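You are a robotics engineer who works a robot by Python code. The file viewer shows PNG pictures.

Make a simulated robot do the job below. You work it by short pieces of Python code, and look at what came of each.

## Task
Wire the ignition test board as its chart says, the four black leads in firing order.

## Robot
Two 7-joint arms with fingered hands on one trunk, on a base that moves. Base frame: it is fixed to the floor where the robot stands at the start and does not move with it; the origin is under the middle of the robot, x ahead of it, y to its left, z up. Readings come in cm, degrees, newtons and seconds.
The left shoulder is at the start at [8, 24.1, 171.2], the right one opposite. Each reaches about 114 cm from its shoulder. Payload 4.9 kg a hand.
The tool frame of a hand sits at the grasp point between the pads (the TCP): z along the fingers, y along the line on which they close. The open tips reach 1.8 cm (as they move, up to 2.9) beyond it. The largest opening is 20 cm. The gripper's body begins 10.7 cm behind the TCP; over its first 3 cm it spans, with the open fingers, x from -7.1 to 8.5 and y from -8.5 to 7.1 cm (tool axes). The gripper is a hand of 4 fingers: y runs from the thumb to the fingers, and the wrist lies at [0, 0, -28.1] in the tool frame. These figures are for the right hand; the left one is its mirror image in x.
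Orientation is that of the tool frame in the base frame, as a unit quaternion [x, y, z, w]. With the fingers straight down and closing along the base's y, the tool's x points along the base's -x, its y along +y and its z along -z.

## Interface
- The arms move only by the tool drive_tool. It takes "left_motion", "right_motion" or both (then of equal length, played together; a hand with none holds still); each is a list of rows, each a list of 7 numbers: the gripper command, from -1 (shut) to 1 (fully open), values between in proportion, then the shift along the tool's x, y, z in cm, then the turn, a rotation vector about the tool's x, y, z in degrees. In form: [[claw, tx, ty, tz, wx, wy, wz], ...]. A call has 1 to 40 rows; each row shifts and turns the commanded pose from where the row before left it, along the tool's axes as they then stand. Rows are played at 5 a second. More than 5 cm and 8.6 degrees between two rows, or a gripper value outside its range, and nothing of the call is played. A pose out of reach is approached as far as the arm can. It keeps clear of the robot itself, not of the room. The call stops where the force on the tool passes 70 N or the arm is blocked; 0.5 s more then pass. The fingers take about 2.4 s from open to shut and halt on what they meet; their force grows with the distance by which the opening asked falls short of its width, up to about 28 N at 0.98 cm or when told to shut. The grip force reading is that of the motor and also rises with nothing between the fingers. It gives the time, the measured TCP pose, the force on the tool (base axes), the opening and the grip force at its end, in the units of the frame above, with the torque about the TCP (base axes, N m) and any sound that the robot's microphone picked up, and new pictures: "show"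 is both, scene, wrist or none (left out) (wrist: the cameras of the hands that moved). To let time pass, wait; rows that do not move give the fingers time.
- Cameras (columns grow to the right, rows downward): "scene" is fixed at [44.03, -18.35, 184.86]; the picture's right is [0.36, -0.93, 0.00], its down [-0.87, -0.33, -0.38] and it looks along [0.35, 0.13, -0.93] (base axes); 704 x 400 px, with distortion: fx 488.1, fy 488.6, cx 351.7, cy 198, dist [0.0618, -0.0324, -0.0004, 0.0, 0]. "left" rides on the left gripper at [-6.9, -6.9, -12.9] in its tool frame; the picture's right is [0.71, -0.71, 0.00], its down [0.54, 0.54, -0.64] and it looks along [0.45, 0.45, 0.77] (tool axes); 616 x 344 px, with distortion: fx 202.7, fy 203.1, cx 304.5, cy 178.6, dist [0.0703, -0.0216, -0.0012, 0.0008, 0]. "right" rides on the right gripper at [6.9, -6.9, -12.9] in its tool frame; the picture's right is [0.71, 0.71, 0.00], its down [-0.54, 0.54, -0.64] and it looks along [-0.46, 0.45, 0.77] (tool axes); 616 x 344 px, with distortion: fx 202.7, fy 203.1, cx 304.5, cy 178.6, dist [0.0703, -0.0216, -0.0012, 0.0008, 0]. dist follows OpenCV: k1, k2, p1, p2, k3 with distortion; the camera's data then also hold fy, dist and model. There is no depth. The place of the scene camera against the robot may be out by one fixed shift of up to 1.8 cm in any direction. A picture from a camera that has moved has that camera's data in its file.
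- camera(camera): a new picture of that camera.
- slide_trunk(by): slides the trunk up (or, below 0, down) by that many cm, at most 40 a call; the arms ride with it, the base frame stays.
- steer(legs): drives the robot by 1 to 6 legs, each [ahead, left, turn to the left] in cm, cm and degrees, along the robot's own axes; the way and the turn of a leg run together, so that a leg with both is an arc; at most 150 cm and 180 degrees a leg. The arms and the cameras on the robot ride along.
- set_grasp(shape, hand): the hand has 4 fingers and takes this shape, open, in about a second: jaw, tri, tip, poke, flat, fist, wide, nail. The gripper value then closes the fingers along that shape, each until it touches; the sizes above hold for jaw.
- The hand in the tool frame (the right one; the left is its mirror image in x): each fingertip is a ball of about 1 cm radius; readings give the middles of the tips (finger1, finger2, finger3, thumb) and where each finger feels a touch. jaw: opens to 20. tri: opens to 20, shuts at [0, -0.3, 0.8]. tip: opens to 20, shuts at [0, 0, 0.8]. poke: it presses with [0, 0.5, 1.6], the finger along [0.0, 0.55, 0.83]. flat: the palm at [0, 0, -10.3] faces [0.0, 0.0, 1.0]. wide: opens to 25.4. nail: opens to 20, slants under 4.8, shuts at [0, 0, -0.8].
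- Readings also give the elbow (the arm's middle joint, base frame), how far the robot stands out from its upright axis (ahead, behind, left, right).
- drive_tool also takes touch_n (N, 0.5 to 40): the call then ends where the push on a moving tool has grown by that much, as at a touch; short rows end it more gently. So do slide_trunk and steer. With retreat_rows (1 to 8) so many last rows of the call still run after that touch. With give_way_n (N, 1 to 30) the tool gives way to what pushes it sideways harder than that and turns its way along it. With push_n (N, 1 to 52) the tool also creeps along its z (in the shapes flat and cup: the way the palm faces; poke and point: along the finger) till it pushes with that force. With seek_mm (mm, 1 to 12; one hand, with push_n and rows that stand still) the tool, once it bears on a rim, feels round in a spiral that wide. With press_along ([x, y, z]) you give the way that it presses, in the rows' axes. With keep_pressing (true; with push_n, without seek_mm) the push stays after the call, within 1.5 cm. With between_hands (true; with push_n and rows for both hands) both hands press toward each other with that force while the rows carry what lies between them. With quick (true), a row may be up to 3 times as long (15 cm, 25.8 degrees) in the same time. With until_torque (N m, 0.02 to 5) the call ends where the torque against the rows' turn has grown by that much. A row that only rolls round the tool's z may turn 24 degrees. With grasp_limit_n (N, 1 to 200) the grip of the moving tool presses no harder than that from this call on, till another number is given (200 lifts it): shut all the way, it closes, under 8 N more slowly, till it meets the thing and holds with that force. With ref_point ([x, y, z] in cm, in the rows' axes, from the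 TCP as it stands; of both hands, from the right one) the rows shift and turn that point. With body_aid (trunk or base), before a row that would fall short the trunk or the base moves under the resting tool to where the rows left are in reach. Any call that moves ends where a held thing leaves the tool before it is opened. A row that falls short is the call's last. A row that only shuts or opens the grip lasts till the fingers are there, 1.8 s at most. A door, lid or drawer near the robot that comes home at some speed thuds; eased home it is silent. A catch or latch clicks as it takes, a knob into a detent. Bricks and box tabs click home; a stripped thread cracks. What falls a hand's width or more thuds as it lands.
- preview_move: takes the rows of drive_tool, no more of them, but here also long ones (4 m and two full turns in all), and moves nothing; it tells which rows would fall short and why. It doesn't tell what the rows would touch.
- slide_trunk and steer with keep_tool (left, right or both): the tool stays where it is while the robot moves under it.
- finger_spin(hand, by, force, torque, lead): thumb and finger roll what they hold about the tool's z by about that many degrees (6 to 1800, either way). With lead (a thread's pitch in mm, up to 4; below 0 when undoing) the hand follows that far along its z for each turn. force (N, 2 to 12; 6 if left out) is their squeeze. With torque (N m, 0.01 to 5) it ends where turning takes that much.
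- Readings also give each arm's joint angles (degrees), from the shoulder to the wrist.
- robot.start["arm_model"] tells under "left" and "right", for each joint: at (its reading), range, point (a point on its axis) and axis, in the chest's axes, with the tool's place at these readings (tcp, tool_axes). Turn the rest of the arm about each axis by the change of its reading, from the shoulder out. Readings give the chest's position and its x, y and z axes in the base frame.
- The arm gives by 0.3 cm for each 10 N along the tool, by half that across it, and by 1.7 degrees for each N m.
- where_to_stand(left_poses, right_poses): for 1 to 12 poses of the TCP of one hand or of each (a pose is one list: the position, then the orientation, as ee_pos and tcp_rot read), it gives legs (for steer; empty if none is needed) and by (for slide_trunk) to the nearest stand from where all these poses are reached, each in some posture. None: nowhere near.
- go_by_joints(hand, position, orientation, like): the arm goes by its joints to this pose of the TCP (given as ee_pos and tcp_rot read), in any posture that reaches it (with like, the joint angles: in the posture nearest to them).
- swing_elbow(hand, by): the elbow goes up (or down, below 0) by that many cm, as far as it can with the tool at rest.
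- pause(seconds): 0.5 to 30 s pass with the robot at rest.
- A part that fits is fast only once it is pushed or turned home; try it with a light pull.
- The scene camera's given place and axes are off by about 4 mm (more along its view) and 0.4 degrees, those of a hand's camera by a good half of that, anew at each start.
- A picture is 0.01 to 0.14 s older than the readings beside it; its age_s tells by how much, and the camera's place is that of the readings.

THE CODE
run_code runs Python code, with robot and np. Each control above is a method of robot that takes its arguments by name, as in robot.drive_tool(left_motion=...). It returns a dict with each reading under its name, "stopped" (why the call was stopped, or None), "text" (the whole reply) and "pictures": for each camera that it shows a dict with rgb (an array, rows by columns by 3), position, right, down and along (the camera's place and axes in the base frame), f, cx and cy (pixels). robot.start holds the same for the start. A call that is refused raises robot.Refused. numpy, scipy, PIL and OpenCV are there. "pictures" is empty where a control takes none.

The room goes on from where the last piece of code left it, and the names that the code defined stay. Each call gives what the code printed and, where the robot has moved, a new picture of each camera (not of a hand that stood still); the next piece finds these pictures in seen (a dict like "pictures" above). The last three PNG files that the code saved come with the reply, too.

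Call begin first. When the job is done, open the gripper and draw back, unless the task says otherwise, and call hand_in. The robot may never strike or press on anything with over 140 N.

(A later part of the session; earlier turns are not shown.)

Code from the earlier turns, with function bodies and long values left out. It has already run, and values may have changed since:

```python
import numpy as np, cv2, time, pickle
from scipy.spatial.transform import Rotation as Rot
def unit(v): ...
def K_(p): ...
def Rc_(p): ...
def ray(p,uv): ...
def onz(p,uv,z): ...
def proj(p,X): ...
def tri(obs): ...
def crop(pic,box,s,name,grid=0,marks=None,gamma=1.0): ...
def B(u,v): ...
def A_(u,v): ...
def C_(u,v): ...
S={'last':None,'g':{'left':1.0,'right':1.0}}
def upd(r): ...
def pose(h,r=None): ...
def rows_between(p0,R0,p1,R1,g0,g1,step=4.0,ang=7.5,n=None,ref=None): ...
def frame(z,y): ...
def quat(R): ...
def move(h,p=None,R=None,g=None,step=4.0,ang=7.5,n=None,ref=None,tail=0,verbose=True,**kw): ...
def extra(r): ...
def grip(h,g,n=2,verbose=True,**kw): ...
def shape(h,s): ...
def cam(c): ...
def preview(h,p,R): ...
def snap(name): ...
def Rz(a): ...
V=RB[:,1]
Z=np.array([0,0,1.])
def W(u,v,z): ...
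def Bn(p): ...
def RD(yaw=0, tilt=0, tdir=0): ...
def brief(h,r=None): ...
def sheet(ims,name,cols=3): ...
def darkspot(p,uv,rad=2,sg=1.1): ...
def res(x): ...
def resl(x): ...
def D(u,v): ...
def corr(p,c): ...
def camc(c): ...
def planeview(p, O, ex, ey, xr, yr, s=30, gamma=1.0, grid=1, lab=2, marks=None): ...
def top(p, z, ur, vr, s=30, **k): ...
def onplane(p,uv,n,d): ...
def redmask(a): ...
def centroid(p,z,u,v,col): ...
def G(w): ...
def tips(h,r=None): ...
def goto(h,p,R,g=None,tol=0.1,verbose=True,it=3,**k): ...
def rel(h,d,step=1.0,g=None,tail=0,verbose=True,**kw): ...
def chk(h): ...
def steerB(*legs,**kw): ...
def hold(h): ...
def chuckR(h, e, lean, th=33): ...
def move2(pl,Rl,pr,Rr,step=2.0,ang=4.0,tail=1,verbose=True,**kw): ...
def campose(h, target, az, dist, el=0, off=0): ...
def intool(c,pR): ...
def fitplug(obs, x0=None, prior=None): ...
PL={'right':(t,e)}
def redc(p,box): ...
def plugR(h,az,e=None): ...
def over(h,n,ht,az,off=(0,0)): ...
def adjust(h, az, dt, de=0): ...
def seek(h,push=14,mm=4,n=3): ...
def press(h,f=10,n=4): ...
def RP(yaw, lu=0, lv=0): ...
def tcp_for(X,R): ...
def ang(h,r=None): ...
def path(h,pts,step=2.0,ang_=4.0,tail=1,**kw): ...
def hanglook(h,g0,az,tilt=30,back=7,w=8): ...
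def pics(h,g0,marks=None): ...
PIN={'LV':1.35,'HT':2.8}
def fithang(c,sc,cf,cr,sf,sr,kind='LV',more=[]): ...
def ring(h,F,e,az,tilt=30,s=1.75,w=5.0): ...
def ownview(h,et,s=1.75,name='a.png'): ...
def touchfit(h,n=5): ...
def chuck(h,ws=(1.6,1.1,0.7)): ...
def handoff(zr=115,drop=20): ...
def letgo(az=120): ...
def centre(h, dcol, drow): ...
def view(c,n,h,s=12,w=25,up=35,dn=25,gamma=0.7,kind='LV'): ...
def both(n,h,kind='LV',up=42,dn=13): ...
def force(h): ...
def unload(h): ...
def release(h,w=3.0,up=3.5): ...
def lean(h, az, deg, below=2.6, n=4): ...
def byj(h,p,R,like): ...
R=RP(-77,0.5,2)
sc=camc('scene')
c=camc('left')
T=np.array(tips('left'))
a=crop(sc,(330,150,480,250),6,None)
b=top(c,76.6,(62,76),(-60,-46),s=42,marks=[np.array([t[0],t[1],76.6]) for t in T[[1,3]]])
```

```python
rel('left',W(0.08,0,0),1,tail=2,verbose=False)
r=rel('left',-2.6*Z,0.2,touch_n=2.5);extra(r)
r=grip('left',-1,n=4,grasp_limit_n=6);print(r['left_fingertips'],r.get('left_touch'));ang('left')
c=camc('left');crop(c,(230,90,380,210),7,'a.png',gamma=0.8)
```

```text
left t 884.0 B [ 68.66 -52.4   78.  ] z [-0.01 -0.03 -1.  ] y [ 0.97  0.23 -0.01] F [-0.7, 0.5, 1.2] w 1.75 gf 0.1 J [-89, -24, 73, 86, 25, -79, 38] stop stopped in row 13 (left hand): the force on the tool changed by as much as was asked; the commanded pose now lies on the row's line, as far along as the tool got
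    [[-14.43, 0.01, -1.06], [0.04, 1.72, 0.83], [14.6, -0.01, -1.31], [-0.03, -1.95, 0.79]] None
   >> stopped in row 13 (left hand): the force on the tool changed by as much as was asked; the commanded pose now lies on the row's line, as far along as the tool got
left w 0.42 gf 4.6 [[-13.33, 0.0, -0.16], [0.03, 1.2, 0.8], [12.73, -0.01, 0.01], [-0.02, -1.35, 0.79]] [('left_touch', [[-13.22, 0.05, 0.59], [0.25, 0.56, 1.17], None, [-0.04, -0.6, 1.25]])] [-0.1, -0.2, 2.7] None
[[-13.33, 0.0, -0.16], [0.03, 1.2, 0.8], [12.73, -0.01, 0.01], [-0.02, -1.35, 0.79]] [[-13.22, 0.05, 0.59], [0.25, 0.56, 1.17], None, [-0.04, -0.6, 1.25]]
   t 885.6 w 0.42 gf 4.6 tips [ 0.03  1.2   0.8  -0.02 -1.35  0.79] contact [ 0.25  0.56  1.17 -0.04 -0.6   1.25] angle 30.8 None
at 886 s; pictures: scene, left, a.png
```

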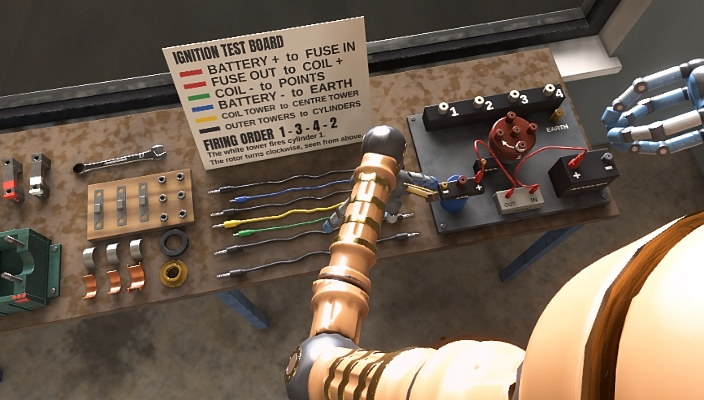

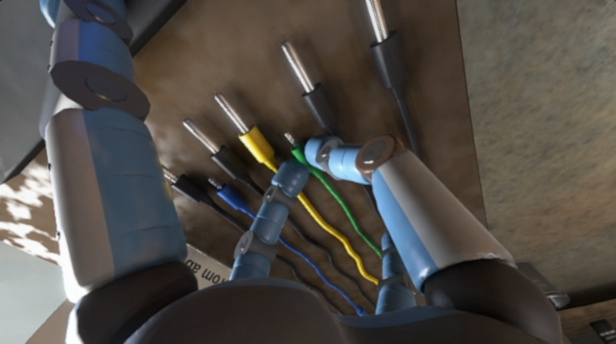

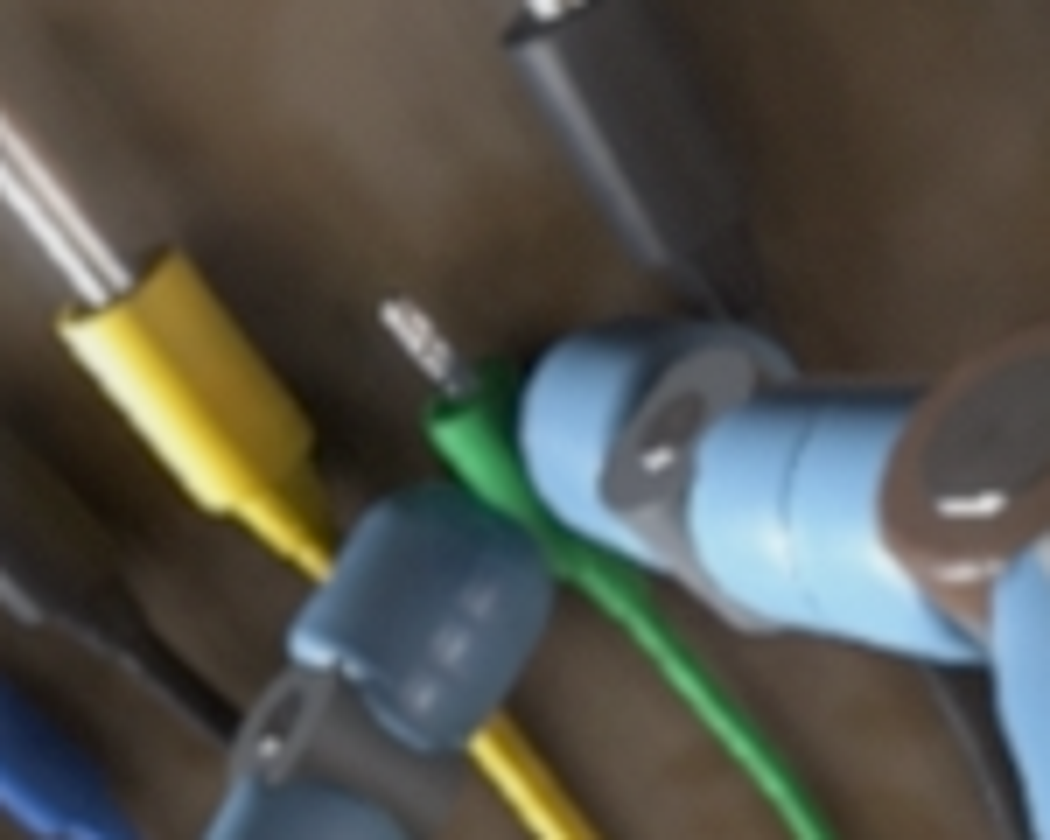

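```python
grip('left',G(1.0),n=2,verbose=False)
p,R=pose('left');R2=RP(-80,0.6,3.2)
move('left',tcp_for(p+0.8*R[:,2]+0.1*Z,R2),R2,tail=2,verbose=False)
r=rel('left',-0.8*Z,0.1,touch_n=3);extra(r)
r=grip('left',-1,n=4,grasp_limit_n=6);ang('left')
```

```text
left t 888.8 B [ 68.71 -52.39  78.03] z [-0.02 -0.05 -1.  ] y [ 0.98  0.17 -0.02] F [-0.3, -1.0, 0.4] w 1.02 gf 0.0 J [-89, -24, 73, 86, 27, -79, 35] stop stopped in row 3 (left hand): the force on the tool changed by as much as was asked; the commanded pose now lies on the row's line, as far along as the tool got
    [[-13.2, 0.04, -0.15], [0.12, 1.45, 0.72], [12.67, -0.01, 0.09], [0.04, -1.56, 0.83]] [None, [0.61, 1.35, 1.87], None, None]
   >> stopped in row 3 (left hand): the force on the tool changed by as much as was asked; the commanded pose now lies on the row's line, as far along as the tool got
left w 0.61 gf 5.0 [[-12.87, -0.02, -0.08], [0.01, 1.2, 0.8], [13.11, -0.03, -0.35], [0.05, -1.3, 0.84]] [('left_touch', [None, [0.13, 0.52, 1.07], None, [0.02, -0.64, 1.08]])] [-0.3, 0.5, 0.2] None
   t 890.2 w 0.61 gf 5.0 tips [ 0.01  1.2   0.8   0.05 -1.3   0.84] contact [ 0.13  0.52  1.07  0.02 -0.64  1.08] angle 20.8 None
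at 890 s; pictures: scene
```

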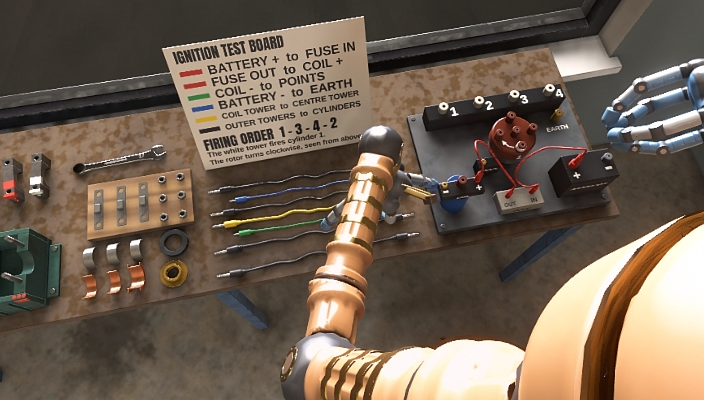

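```python
r=rel('left',2.8*Z,0.5,tail=1,verbose=False);ang('left')
R=RP(-86,0,3)
r=path('left',[(tcp_for(W(76,-53.5,80.2),R),R),(tcp_for(W(82.3,-58,80.2),R),R),(tcp_for(W(82.3,-62.6,80.2),R),R)],step=0.9,touch_n=4)
ang('left')
sc=camc('scene');c=camc('left')
sheet([crop(sc,(200,130,470,290),4,None),crop(c,(230,90,380,210),5,None,gamma=0.8)],'a.png',2)
```

```text
t 891.9 w 0.6 gf 5.0 tips [ 0.01  1.2   0.8   0.05 -1.3   0.84] contact [ 0.18  0.55  1.04 -0.03 -0.65  1.09] angle 20.7 None
left t 902.2 B [ 82.14 -62.51  81.06] z [ 0.   -0.05 -1.  ] y [ 1.    0.07 -0.  ] F [0.2, -0.5, -1.4] w 0.56 gf 4.8 J [-37, 28, 66, 68, -22, -81, -6] stop None
   t 902.2 w 0.56 gf 4.8 tips [-0.04  1.1   0.87  0.   -1.17  0.82] contact [ 0.09  0.42  1.28 -0.03 -0.41  1.2 ] angle 28.7 None
at 902 s; pictures: scene, left
```

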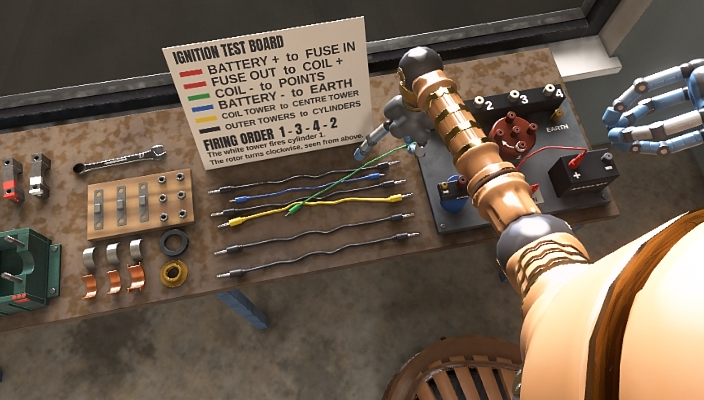

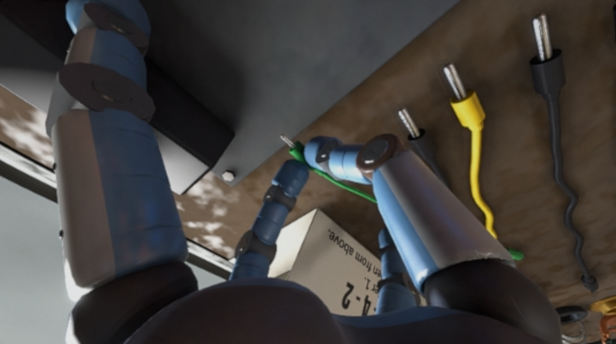

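```python
r=rel('left',-1.6*Z,0.4,tail=1,verbose=False)
r=rel('left',-1.0*Z,0.1,touch_n=1.5);extra(r);ang('left')
sc=camc('scene');c=camc('left')
sheet([crop(sc,(200,130,470,290),4,None),crop(c,(250,110,350,200),8,None,gamma=0.8)],'a.png',2)
```

```text
left t 904.9 B [ 82.06 -62.41  79.22] z [ 0.   -0.05 -1.  ] y [1.   0.07 0.  ] F [-1.0, 1.6, 1.3] w 0.67 gf 4.9 J [-35, 28, 66, 64, -23, -78, -6] stop stopped in row 5 (left hand): the force on the tool changed by as much as was asked; the commanded pose now lies on the row's line, as far along as the tool got
    [[-12.47, 0.03, 0.23], [0.04, 0.97, 0.73], [12.54, -0.04, 0.05], [0.06, -1.2, 0.75]] [None, [-0.22, 0.32, 1.22], None, [-0.21, -0.5, 1.14]]
   >> stopped in row 5 (left hand): the force on the tool changed by as much as was asked; the commanded pose now lies on the row's line, as far along as the tool got
   t 904.9 w 0.67 gf 4.9 tips [ 0.04  0.97  0.73  0.06 -1.2   0.75] contact [-0.22  0.32  1.22 -0.21 -0.5   1.14] angle 33.1 stopped in row 5 (left hand): the force on the tool changed by as much as was asked; the commanded pose now lies on the row's line, as far along as the tool got
at 905 s; pictures: scene, left
```

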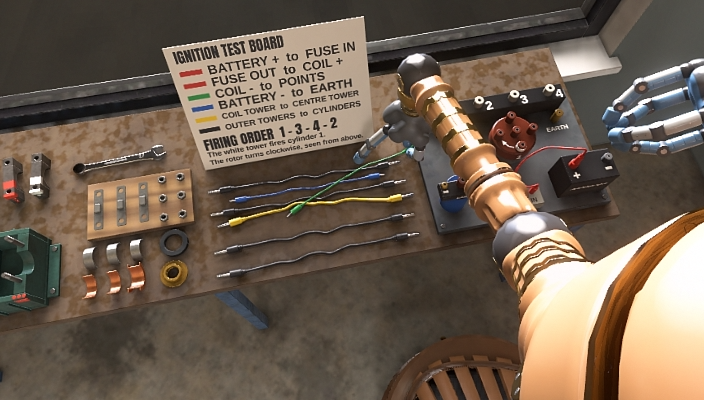

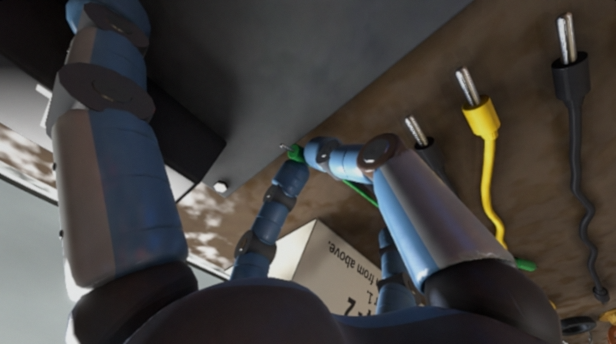

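```python
sc=camc('scene');c=camc('left')
sheet([crop(sc,(370,115,450,185),10,None),crop(c,(260,115,350,195),9,None,gamma=0.8,grid=10)],'a.png',2)
```

```text
at 909 s; pictures: a.png
```

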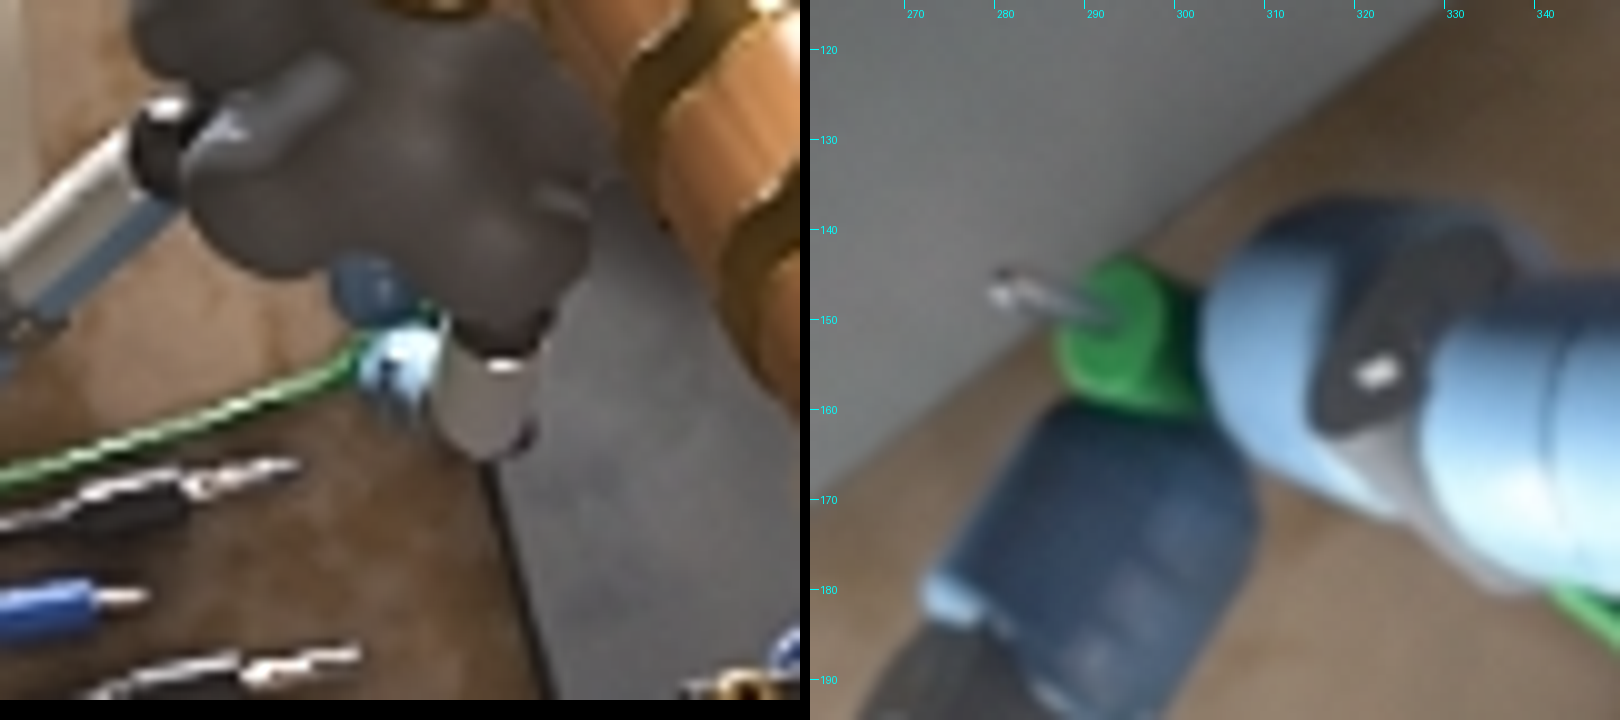

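```python
rel('left',W(0,-0.1,0.35),0.2,tail=1,verbose=False)
rel('left',W(0,-0.5,0),0.2,tail=1,verbose=False)
rel('left',W(0,0,-0.2),0.2,tail=2,verbose=False);ang('left')
c0=camc('left')
grip('left',G(2.3),n=3)
sc=camc('scene');c=camc('left')
sheet([crop(c0,(260,115,350,195),9,None,gamma=0.8,grid=10),crop(c,(260,115,350,195),9,None,gamma=0.8,grid=10)],'a.png',2)
```

```text
t 911.5 w 0.43 gf 4.5 tips [ 0.06  0.95  0.64 -0.06 -1.03  0.73] contact [-0.13  0.45  1.26 -0.17 -0.49  1.1 ] angle 43.6 None
left w 2.38 gf 0.0 [[-14.65, 0.01, -1.31], [0.02, 2.18, 0.8], [14.58, 0.02, -1.26], [0.01, -2.07, 0.88]] [] [-1.3, 1.4, 0.4] None
at 915 s; pictures: scene, left, a.png
```

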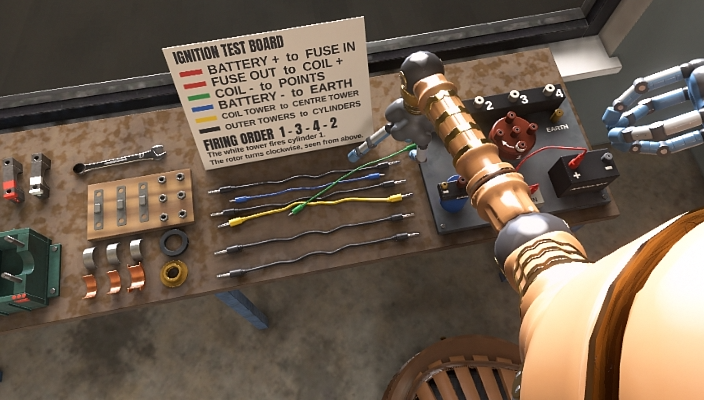

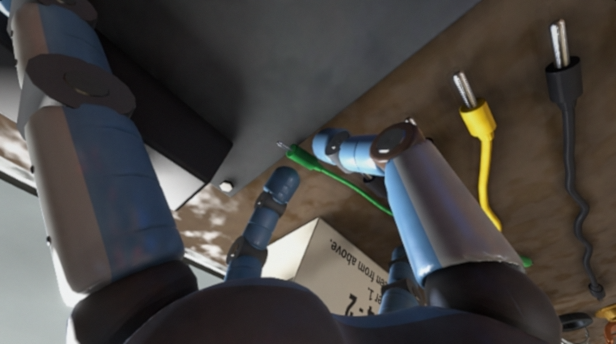

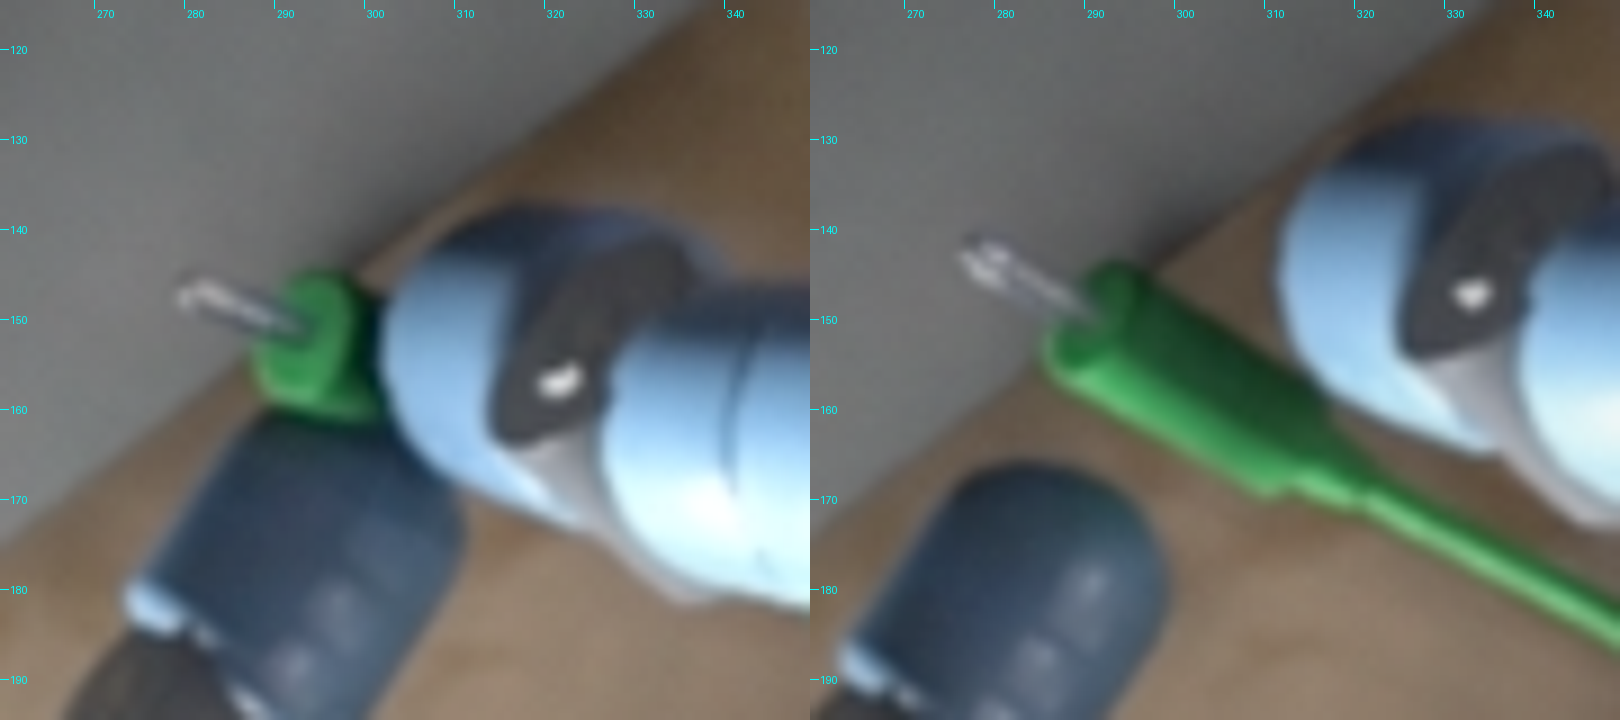

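```python
for z in (78.2,78.0,77.8,77.5,77.2):
    print(z,Bn(onz(c,(291.5,149.8),z)),Bn(onz(c,(314.7,165.3),z)),Bn(onz(c,(279,143.3),z)))
brief('left');print([Bn(t) for t in tips('left')])
print(Bn(onz(c,(280,157),77.5)),Bn(onz(c,(320,126),77.5)))
```

```text
78.2 [ 82.49 -64.14  78.2 ] [ 81.97 -61.71  78.2 ] [ 82.87 -65.23  78.2 ]
78.0 [ 82.58 -64.06  78.  ] [ 82.06 -61.6   78.  ] [ 82.96 -65.17  78.  ]
77.8 [ 82.67 -63.99  77.8 ] [ 82.14 -61.49  77.8 ] [ 83.06 -65.11  77.8 ]
77.5 [ 82.81 -63.88  77.5 ] [ 82.27 -61.33  77.5 ] [ 83.2  -65.02  77.5 ]
77.2 [ 82.95 -63.77  77.2 ] [ 82.39 -61.17  77.2 ] [ 83.35 -64.93  77.2 ]
left t 914.6 B [ 82.02 -62.83  79.6 ] z [ 0.   -0.05 -1.  ] y [1.   0.07 0.  ] F [-1.3, 1.4, 0.4] w 2.38 gf 0.0 J [-36, 28, 66, 65, -23, -79, -6] stop None
[array([ 83.04, -77.36,  81.63]), array([ 84.19, -62.7 ,  78.8 ]), array([ 81.02, -48.24,  80.14]), array([ 79.96, -63.01,  78.72])]
[ 84.11 -64.    77.5 ] [ 79.58 -64.    77.5 ]
at 915 s; pictures: none, as the robot has not moved
```

```python
R=RP(-85,0,3)
goto('left',tcp_for(W(82.43,-62.65,77.9),R),R,step=0.4,it=2)
r=grip('left',-1,n=4,grasp_limit_n=6);ang('left')
r=grip('left',-1,n=3,grasp_limit_n=16);ang('left')
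c=camc('left');crop(c,(260,115,350,195),9,'a.png',gamma=0.8,grid=10)
```

```text
left t 917.1 B [ 82.58 -62.6   78.72] z [-0.   -0.05 -1.  ] y [ 1.    0.09 -0.01] F [0.8, -0.4, -0.8] w 2.46 gf 0.1 J [-33, 28, 65, 62, -23, -77, -5] stop None
left w 0.9 gf 5.8 [[-11.95, -0.07, 0.4], [-0.04, 1.4, 0.73], [11.97, -0.04, 0.38], [0.01, -1.21, 0.85]] [('left_touch', [None, [-0.06, 0.59, 0.61], None, [0.05, -0.54, 0.63]])] [0.8, -1.1, -0.3] None
   t 919.2 w 0.9 gf 5.8 tips [-0.04  1.4   0.73  0.01 -1.21  0.85] contact [-0.06  0.59  0.61  0.05 -0.54  0.63] angle -12.9 None
left w 0.92 gf 16.2 [[-11.71, 0.07, 0.61], [0.01, 1.34, 0.69], [11.72, -0.02, 0.62], [0.06, -1.13, 0.77]] [('left_touch', [[-11.7, -0.04, 1.51], [-0.06, 0.66, 0.57], None, [-0.07, -0.51, 0.58]])] [0.0, 0.0, 0.1] None
   t 920.0 w 0.92 gf 16.2 tips [ 0.01  1.34  0.69  0.06 -1.13  0.77] contact [-0.06  0.66  0.57 -0.07 -0.51  0.58] angle -13.4 None
at 920 s; pictures: scene, left, a.png
```

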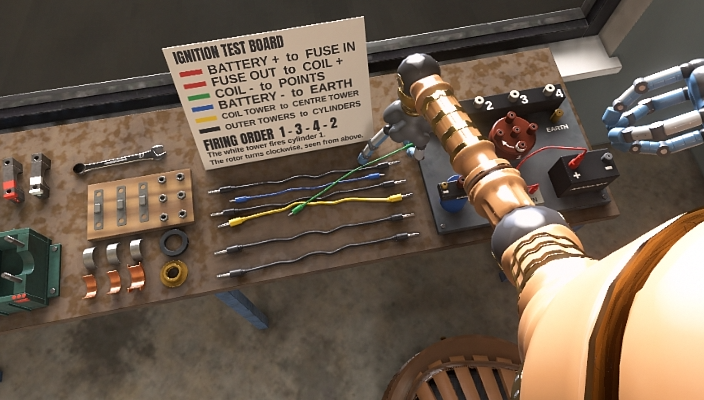

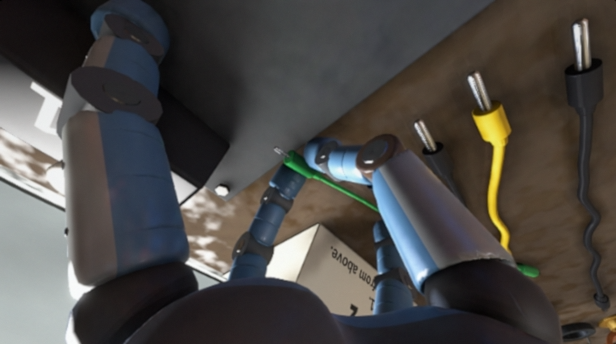

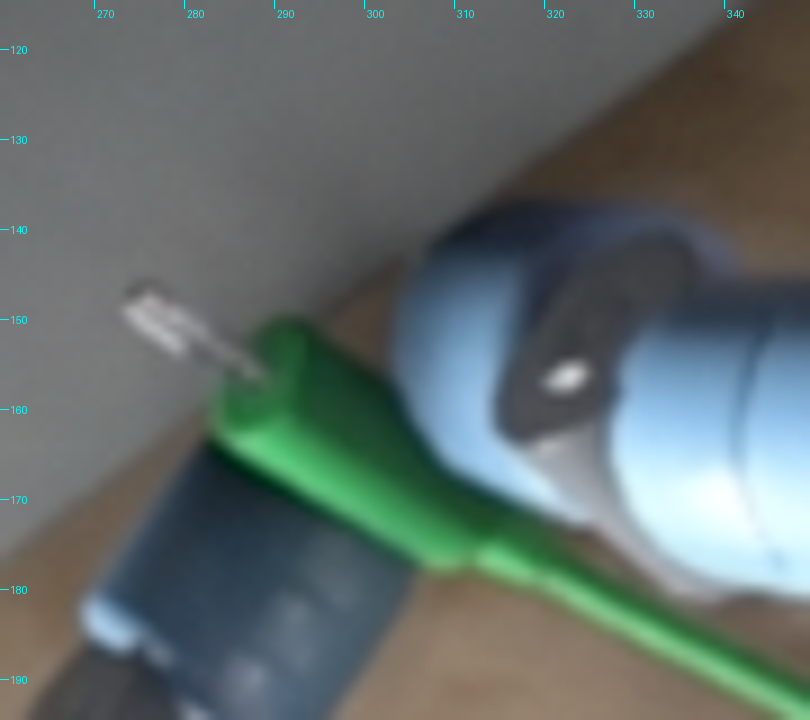

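```python
r=rel('left',W(0,0.5,2),0.5,verbose=False);ang('left')
r=path('left',[(W(80,-55,91),RP(-88,-5,8)),(W(77,-45,103),RP(-90,-12,28))],step=1.5);ang('left')
r=path('left',[(W(75,-42,113),RP(-90,-15,40))],step=1.2);ang('left')
preview('left',W(71,-47,125),RP(-90,-15,45))
g0=W(72.9,-45.2,93.3);R=chuckR('right',Z,-V,30);preview('right',g0-0.8*R[:,2],R)
```

```text
t 921.3 w 0.92 gf 16.0 tips [ 0.01  1.34  0.69  0.06 -1.13  0.77] contact [ 0.06  0.66  0.53 -0.01 -0.5   0.6 ] angle -14.1 None
left t 926.0 B [ 76.83 -44.93 103.15] z [ 0.2  -0.46 -0.86] y [0.98 0.04 0.2 ] F [-0.7, -0.1, 0.1] w 0.92 gf 16.1 J [-12, 15, 57, 104, 19, -115, -22] stop None
   t 926.0 w 0.92 gf 16.1 tips [ 0.01  1.34  0.69  0.06 -1.13  0.77] contact [ 0.02  0.7   0.63  0.   -0.55  0.52] angle -14.3 None
left t 929.5 B [ 75.01 -42.05 112.88] z [ 0.24 -0.64 -0.73] y [0.97 0.09 0.24] F [0.3, -0.2, 0.1] w 0.94 gf 16.3 J [66, 14, -25, 108, 55, -115, -1] stop None
   t 929.5 w 0.94 gf 16.3 tips [-0.13  1.18  0.65  0.04 -1.16  0.72] contact [-0.01  0.64  0.37 -0.04 -0.46  0.5 ] angle -22.0 None
every row is in reach
left fingertips at the last pose, as now bent (base frame): [[88.7, -10.7, 132.8], [86.3, -2.4, 125.0], [82.1, 4.5, 116.6], [84.5, -3.9, 124.4]]
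every row is in reach
right fingertips at the last pose, as now bent (base frame): [[85.4, -2.3, 92.6], [84.2, -0.2, 94.0], [86.5, 1.3, 94.0], [87.8, -0.8, 92.6]]
at 930 s; pictures: scene, left
```

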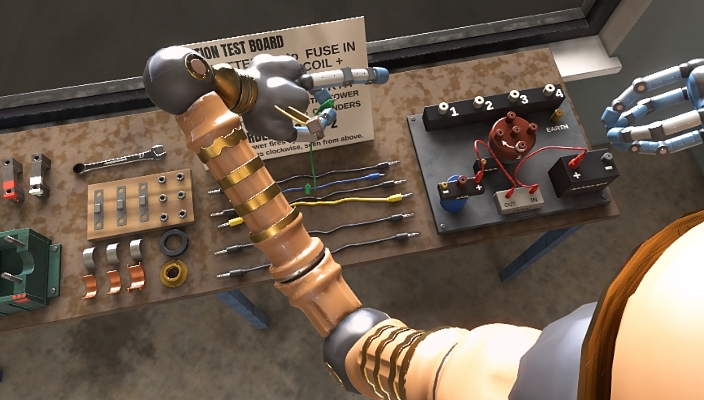

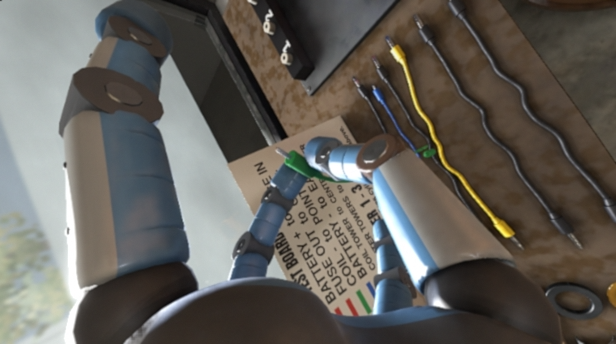

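```python
r=grip('left',-1,n=2,grasp_limit_n=10);ang('left')
r=path('left',[(W(71,-47,125),RP(-90,-15,45))],step=1.5);ang('left')
g0=W(72.9,-45.2,94.5);R=chuckR('right',Z,-V,30)
r=move('right',W(68,-66,106),R,g=G(8),step=3,verbose=False);ang('left')
rc,sc=hanglook('right',g0,-90);ang('left')
```

```text
left w 0.81 gf 10.1 [[-11.71, 0.07, 0.58], [-0.06, 1.34, 0.77], [11.5, -0.02, 0.59], [-0.05, -1.1, 0.71]] [('left_touch', [None, [-0.03, 0.8, 0.6], None, [0.02, -0.29, 0.56]])] [-0.1, 0.3, -0.3] None
   t 933.9 w 0.81 gf 10.1 tips [-0.06  1.34  0.77 -0.05 -1.1   0.71] contact [-0.03  0.8   0.6   0.02 -0.29  0.56] angle -13.3 None
left t 936.6 B [ 70.9  -47.07 125.28] z [ 0.23 -0.7  -0.68] y [0.97 0.1  0.24] F [-0.2, -0.6, -0.2] w 0.92 gf 10.1 J [86, 22, -49, 123, 75, -112, 22] stop None
   t 936.6 w 0.92 gf 10.1 tips [ 0.02  1.42  0.79 -0.05 -1.1   0.71] contact [ 0.03  0.67  0.68 -0.04 -0.45  0.51] angle -12.5 None
   t 939.6 w 0.95 gf 9.7 tips [-0.06  1.41  0.7  -0.05 -1.1   0.71] contact [ 0.03  0.78  0.58  0.03 -0.39  0.45] angle -15.8 None
right t 942.5 B [ 72.98 -52.44  96.12] z [-0.    0.5  -0.87] y [-0.71  0.61  0.36] F [0.5, 0.1, -0.2] w 7.99 gf 0.0 J [-10, 38, -57, 66, 52, -67, -90] stop None
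   t 942.5 w 0.82 gf 10.0 tips [-0.06  1.17  0.55 -0.02 -1.21  0.84] contact [ 0.13  0.47  0.49  0.02 -0.64  0.58] angle -14.1 None
at 943 s; pictures: scene, right, left, a.png
```

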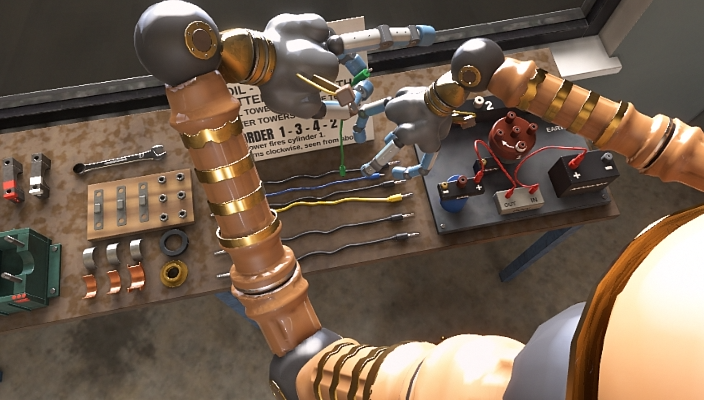

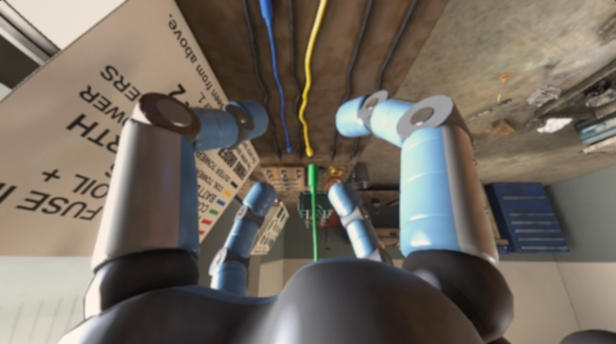

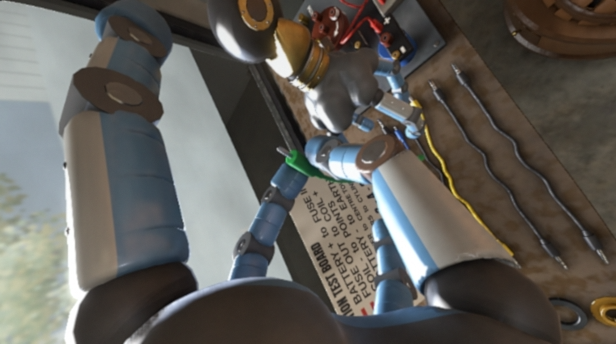

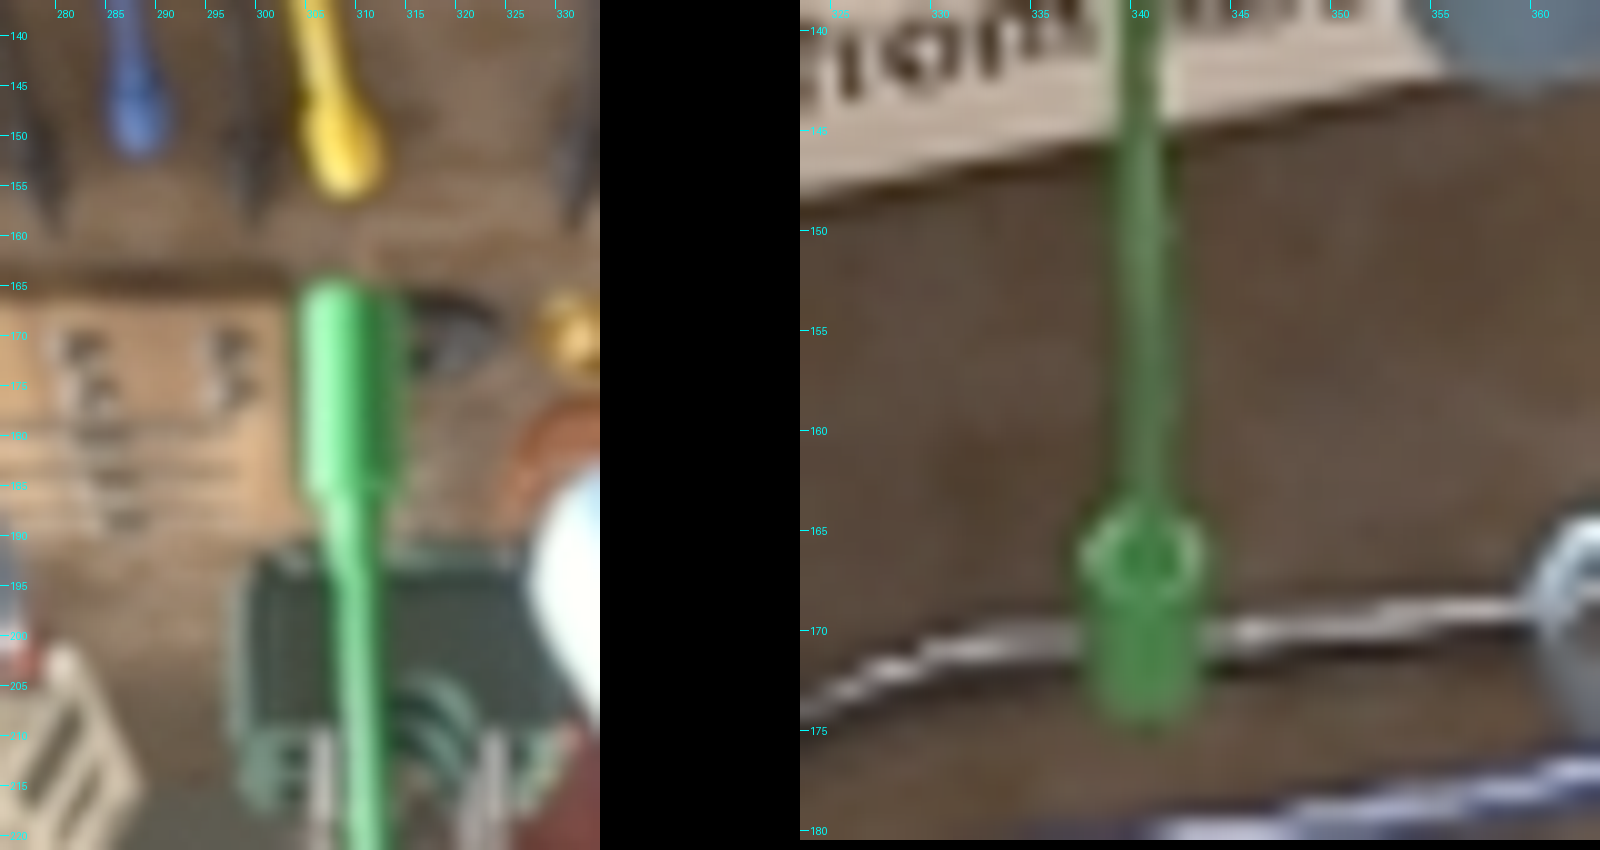

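```python
upd(robot.pause(seconds=6));ang('left')
rc,sc=pics('right',g0)
```

```text
t 949.5 w 0.83 gf 9.7 tips [ 0.13  1.22  0.68  0.01 -1.24  0.73] contact [ 0.04  0.74  0.57  0.   -0.47  0.57] angle -12.2 None
at 950 s; pictures: scene, a.png
```

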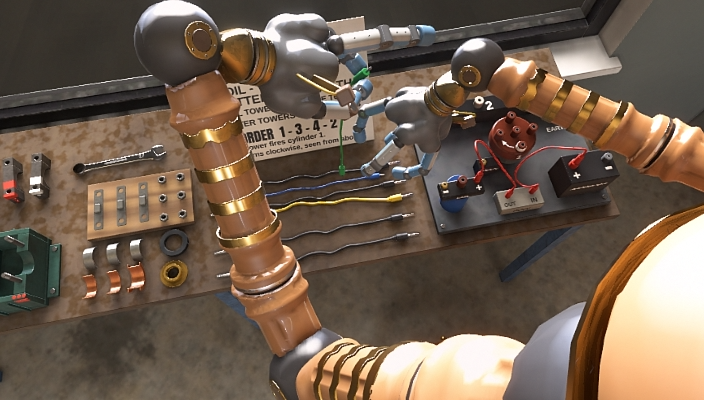

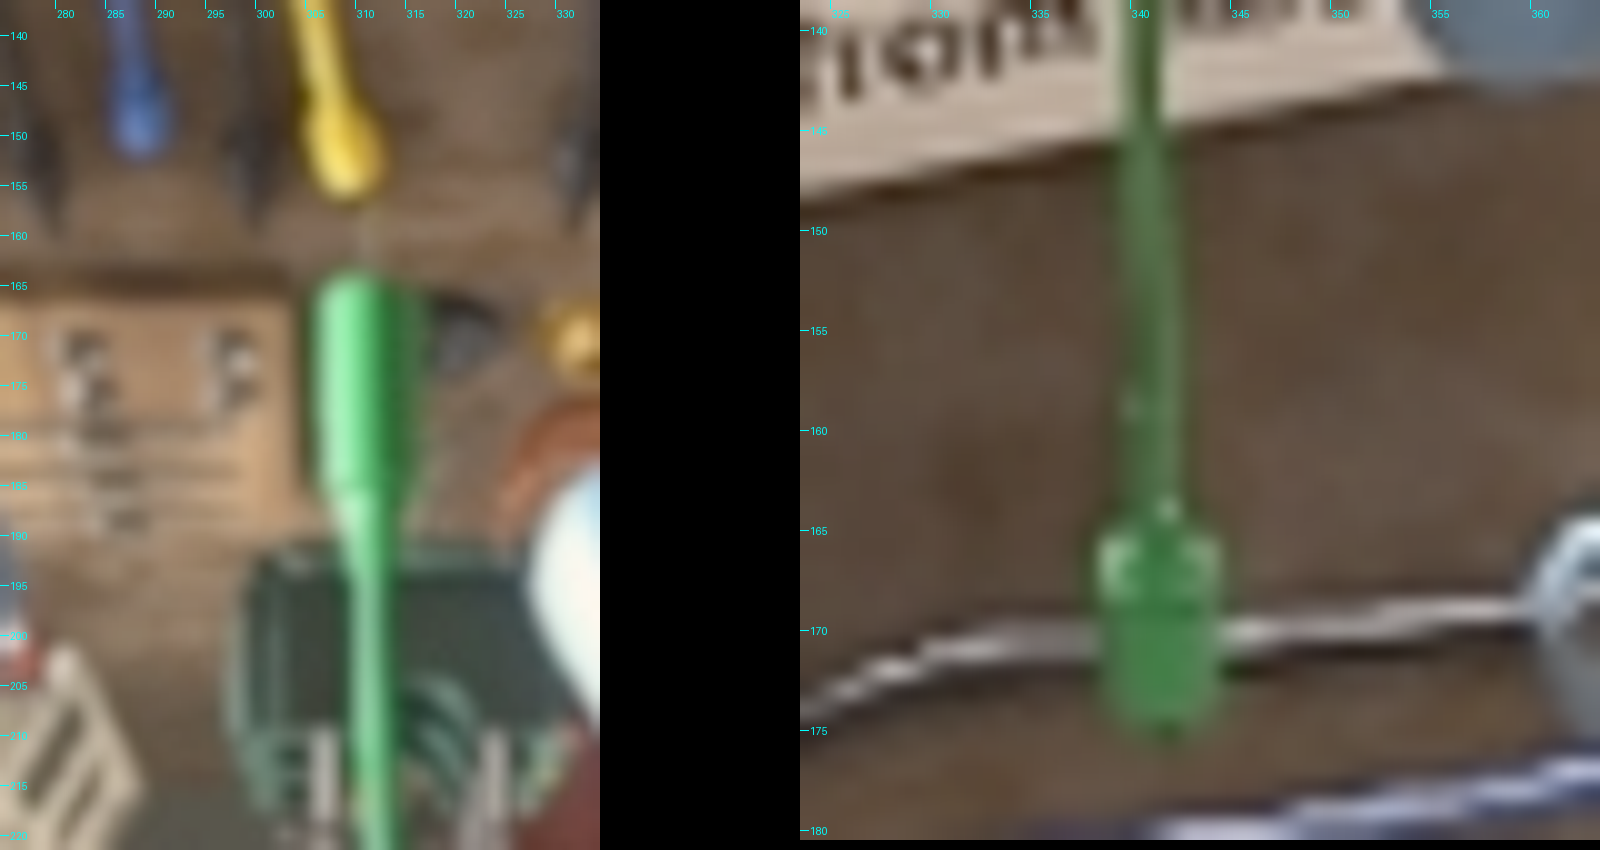

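```python
F,e=fithang(rc,sc,(311.4,165.2),(311.2,184.8),(341.6,172.5),(341.4,166.8))
im=ring('right',F,e,-90,s=2.0);ang('left')
```

```text
front [ 72.07 -44.39  92.51] e [ 0.02 -0.04  1.  ] [ 0.33 -1.36  0.89  0.65 -1.08 -0.37  0.08 -1.72]
rel [-0.34  0.32 -0.89] 27.7
right t 954.1 B [ 72.22 -44.94  95.35] z [ 0.    0.5  -0.87] y [-0.71  0.61  0.35] F [0.3, -0.5, 0.6] w 4.83 gf 0.1 J [-21, 42, -54, 56, 54, -61, -88] stop None
want front/rear rows [140.74 168.58] px/cm 10.6
   t 955.8 w 0.83 gf 9.9 tips [ 0.13  1.22  0.68  0.01 -1.24  0.73] contact [ 0.05  0.66  0.51 -0.03 -0.49  0.56] angle -14.5 None
at 956 s; pictures: scene, right, a.png
```

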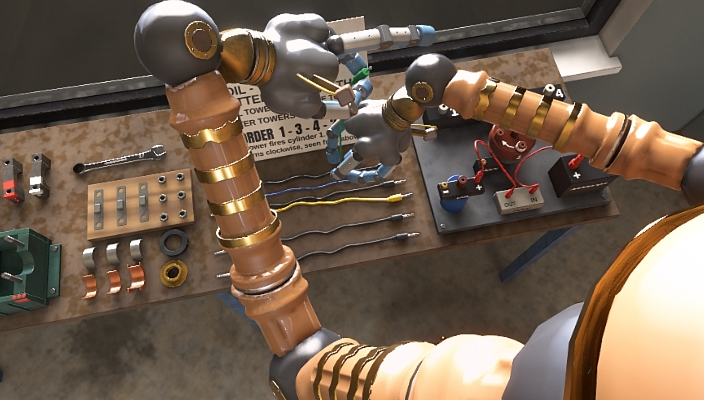

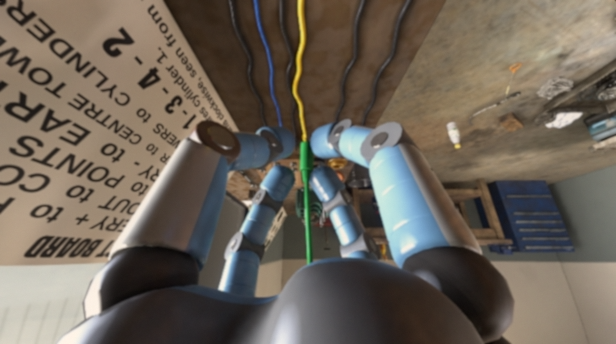

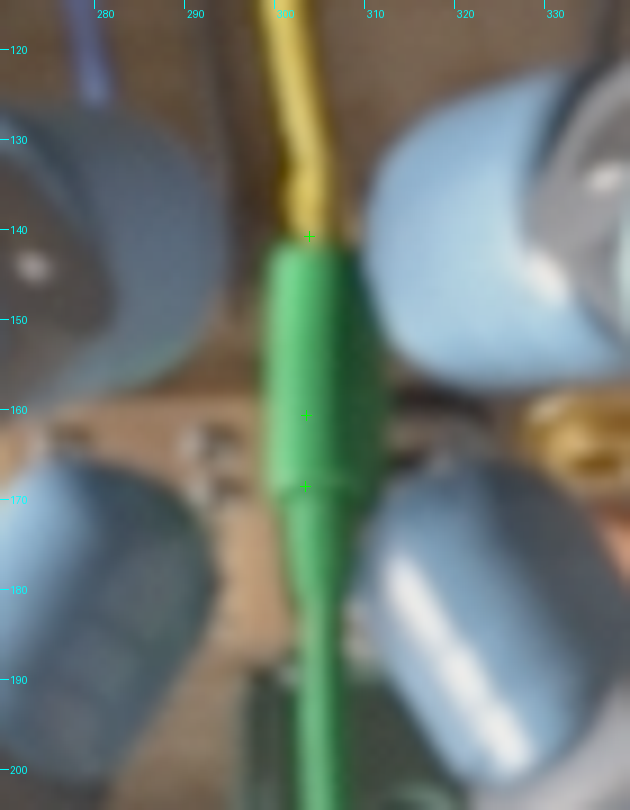

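```python
centre('right',2.8,0)
c_,e_=chuck('right');ang('left')
PL['right']=(c_-(PIN['LV']+1.7)*e_,e_)
ownview('right',e_,1.7)
```

```text
right touching [ True  True  True  True] gf 28.0 tips [ 1.34  0.02  0.54 -0.02  1.08  0.41 -1.21  0.    0.51  0.05 -1.31  0.43] 
   centre [ 0.09 -0.09  0.81] e [ 0.04 -0.03 -1.  ] tilt 2.7
   t 963.7 w 0.91 gf 9.6 tips [ 0.02  1.48  0.89  0.02 -1.12  0.59] contact [ 0.03  0.76  0.56  0.09 -0.38  0.45] angle -17.8 None
want front/rear rows [150.74 167.59] px/cm 6.6
at 964 s; pictures: scene, right, a.png
```

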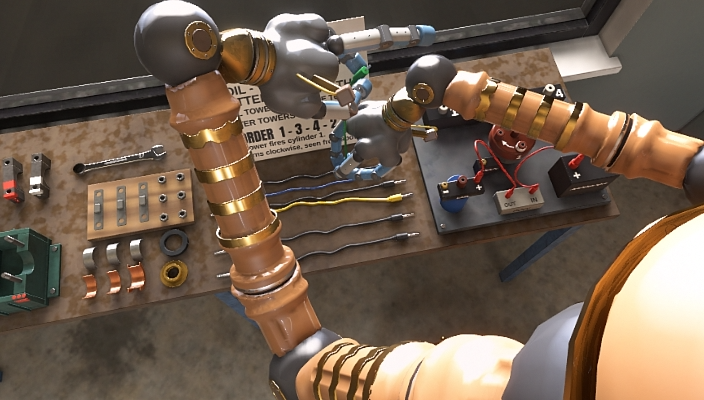

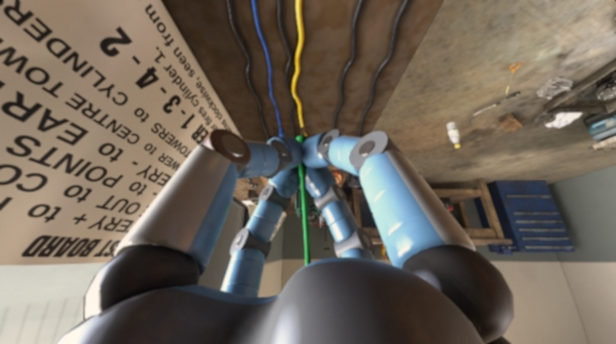

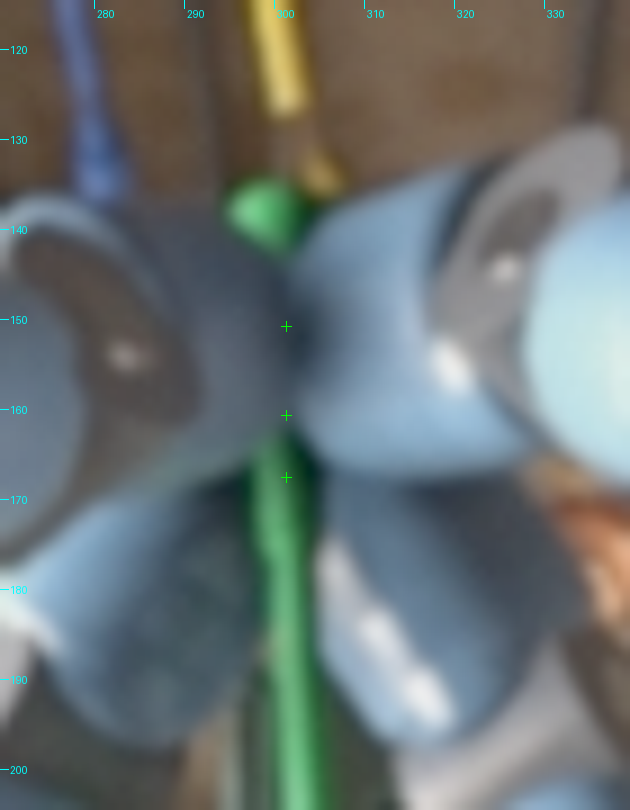

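```python
grip('right',G(2.6),n=3,verbose=False)
rel('right',-0.4*Z,0.4,tail=2,verbose=False)
upd(robot.pause(seconds=2))
R=pose('right')[1];im0=ownview('right',R.T@e,1.6,name=None)
c_,e_=chuck('right');ang('left')
im1=ownview('right',e_,1.6,name=None);sheet([im0,im1],'a.png',2)
```

```text
want front/rear rows [144.92 173.32] px/cm 10.6
right touching [ True  True  True  True] gf 18.1 tips [ 1.2  -0.13  0.49  0.21  1.34  0.59 -1.37 -0.18  0.66 -0.03 -1.23  0.53] 
   centre [-0.12  0.13  0.62] e [-0.26  0.2  -0.94] tilt 19.4
   t 974.0 w 0.87 gf 10.1 tips [ 0.01  1.39  0.7   0.   -1.05  0.75] contact [ 0.13  0.63  0.44  0.08 -0.44  0.48] angle -21.1 None
want front/rear rows [146.52 172.42] px/cm 9.8
at 974 s; pictures: scene, right, a.png
```

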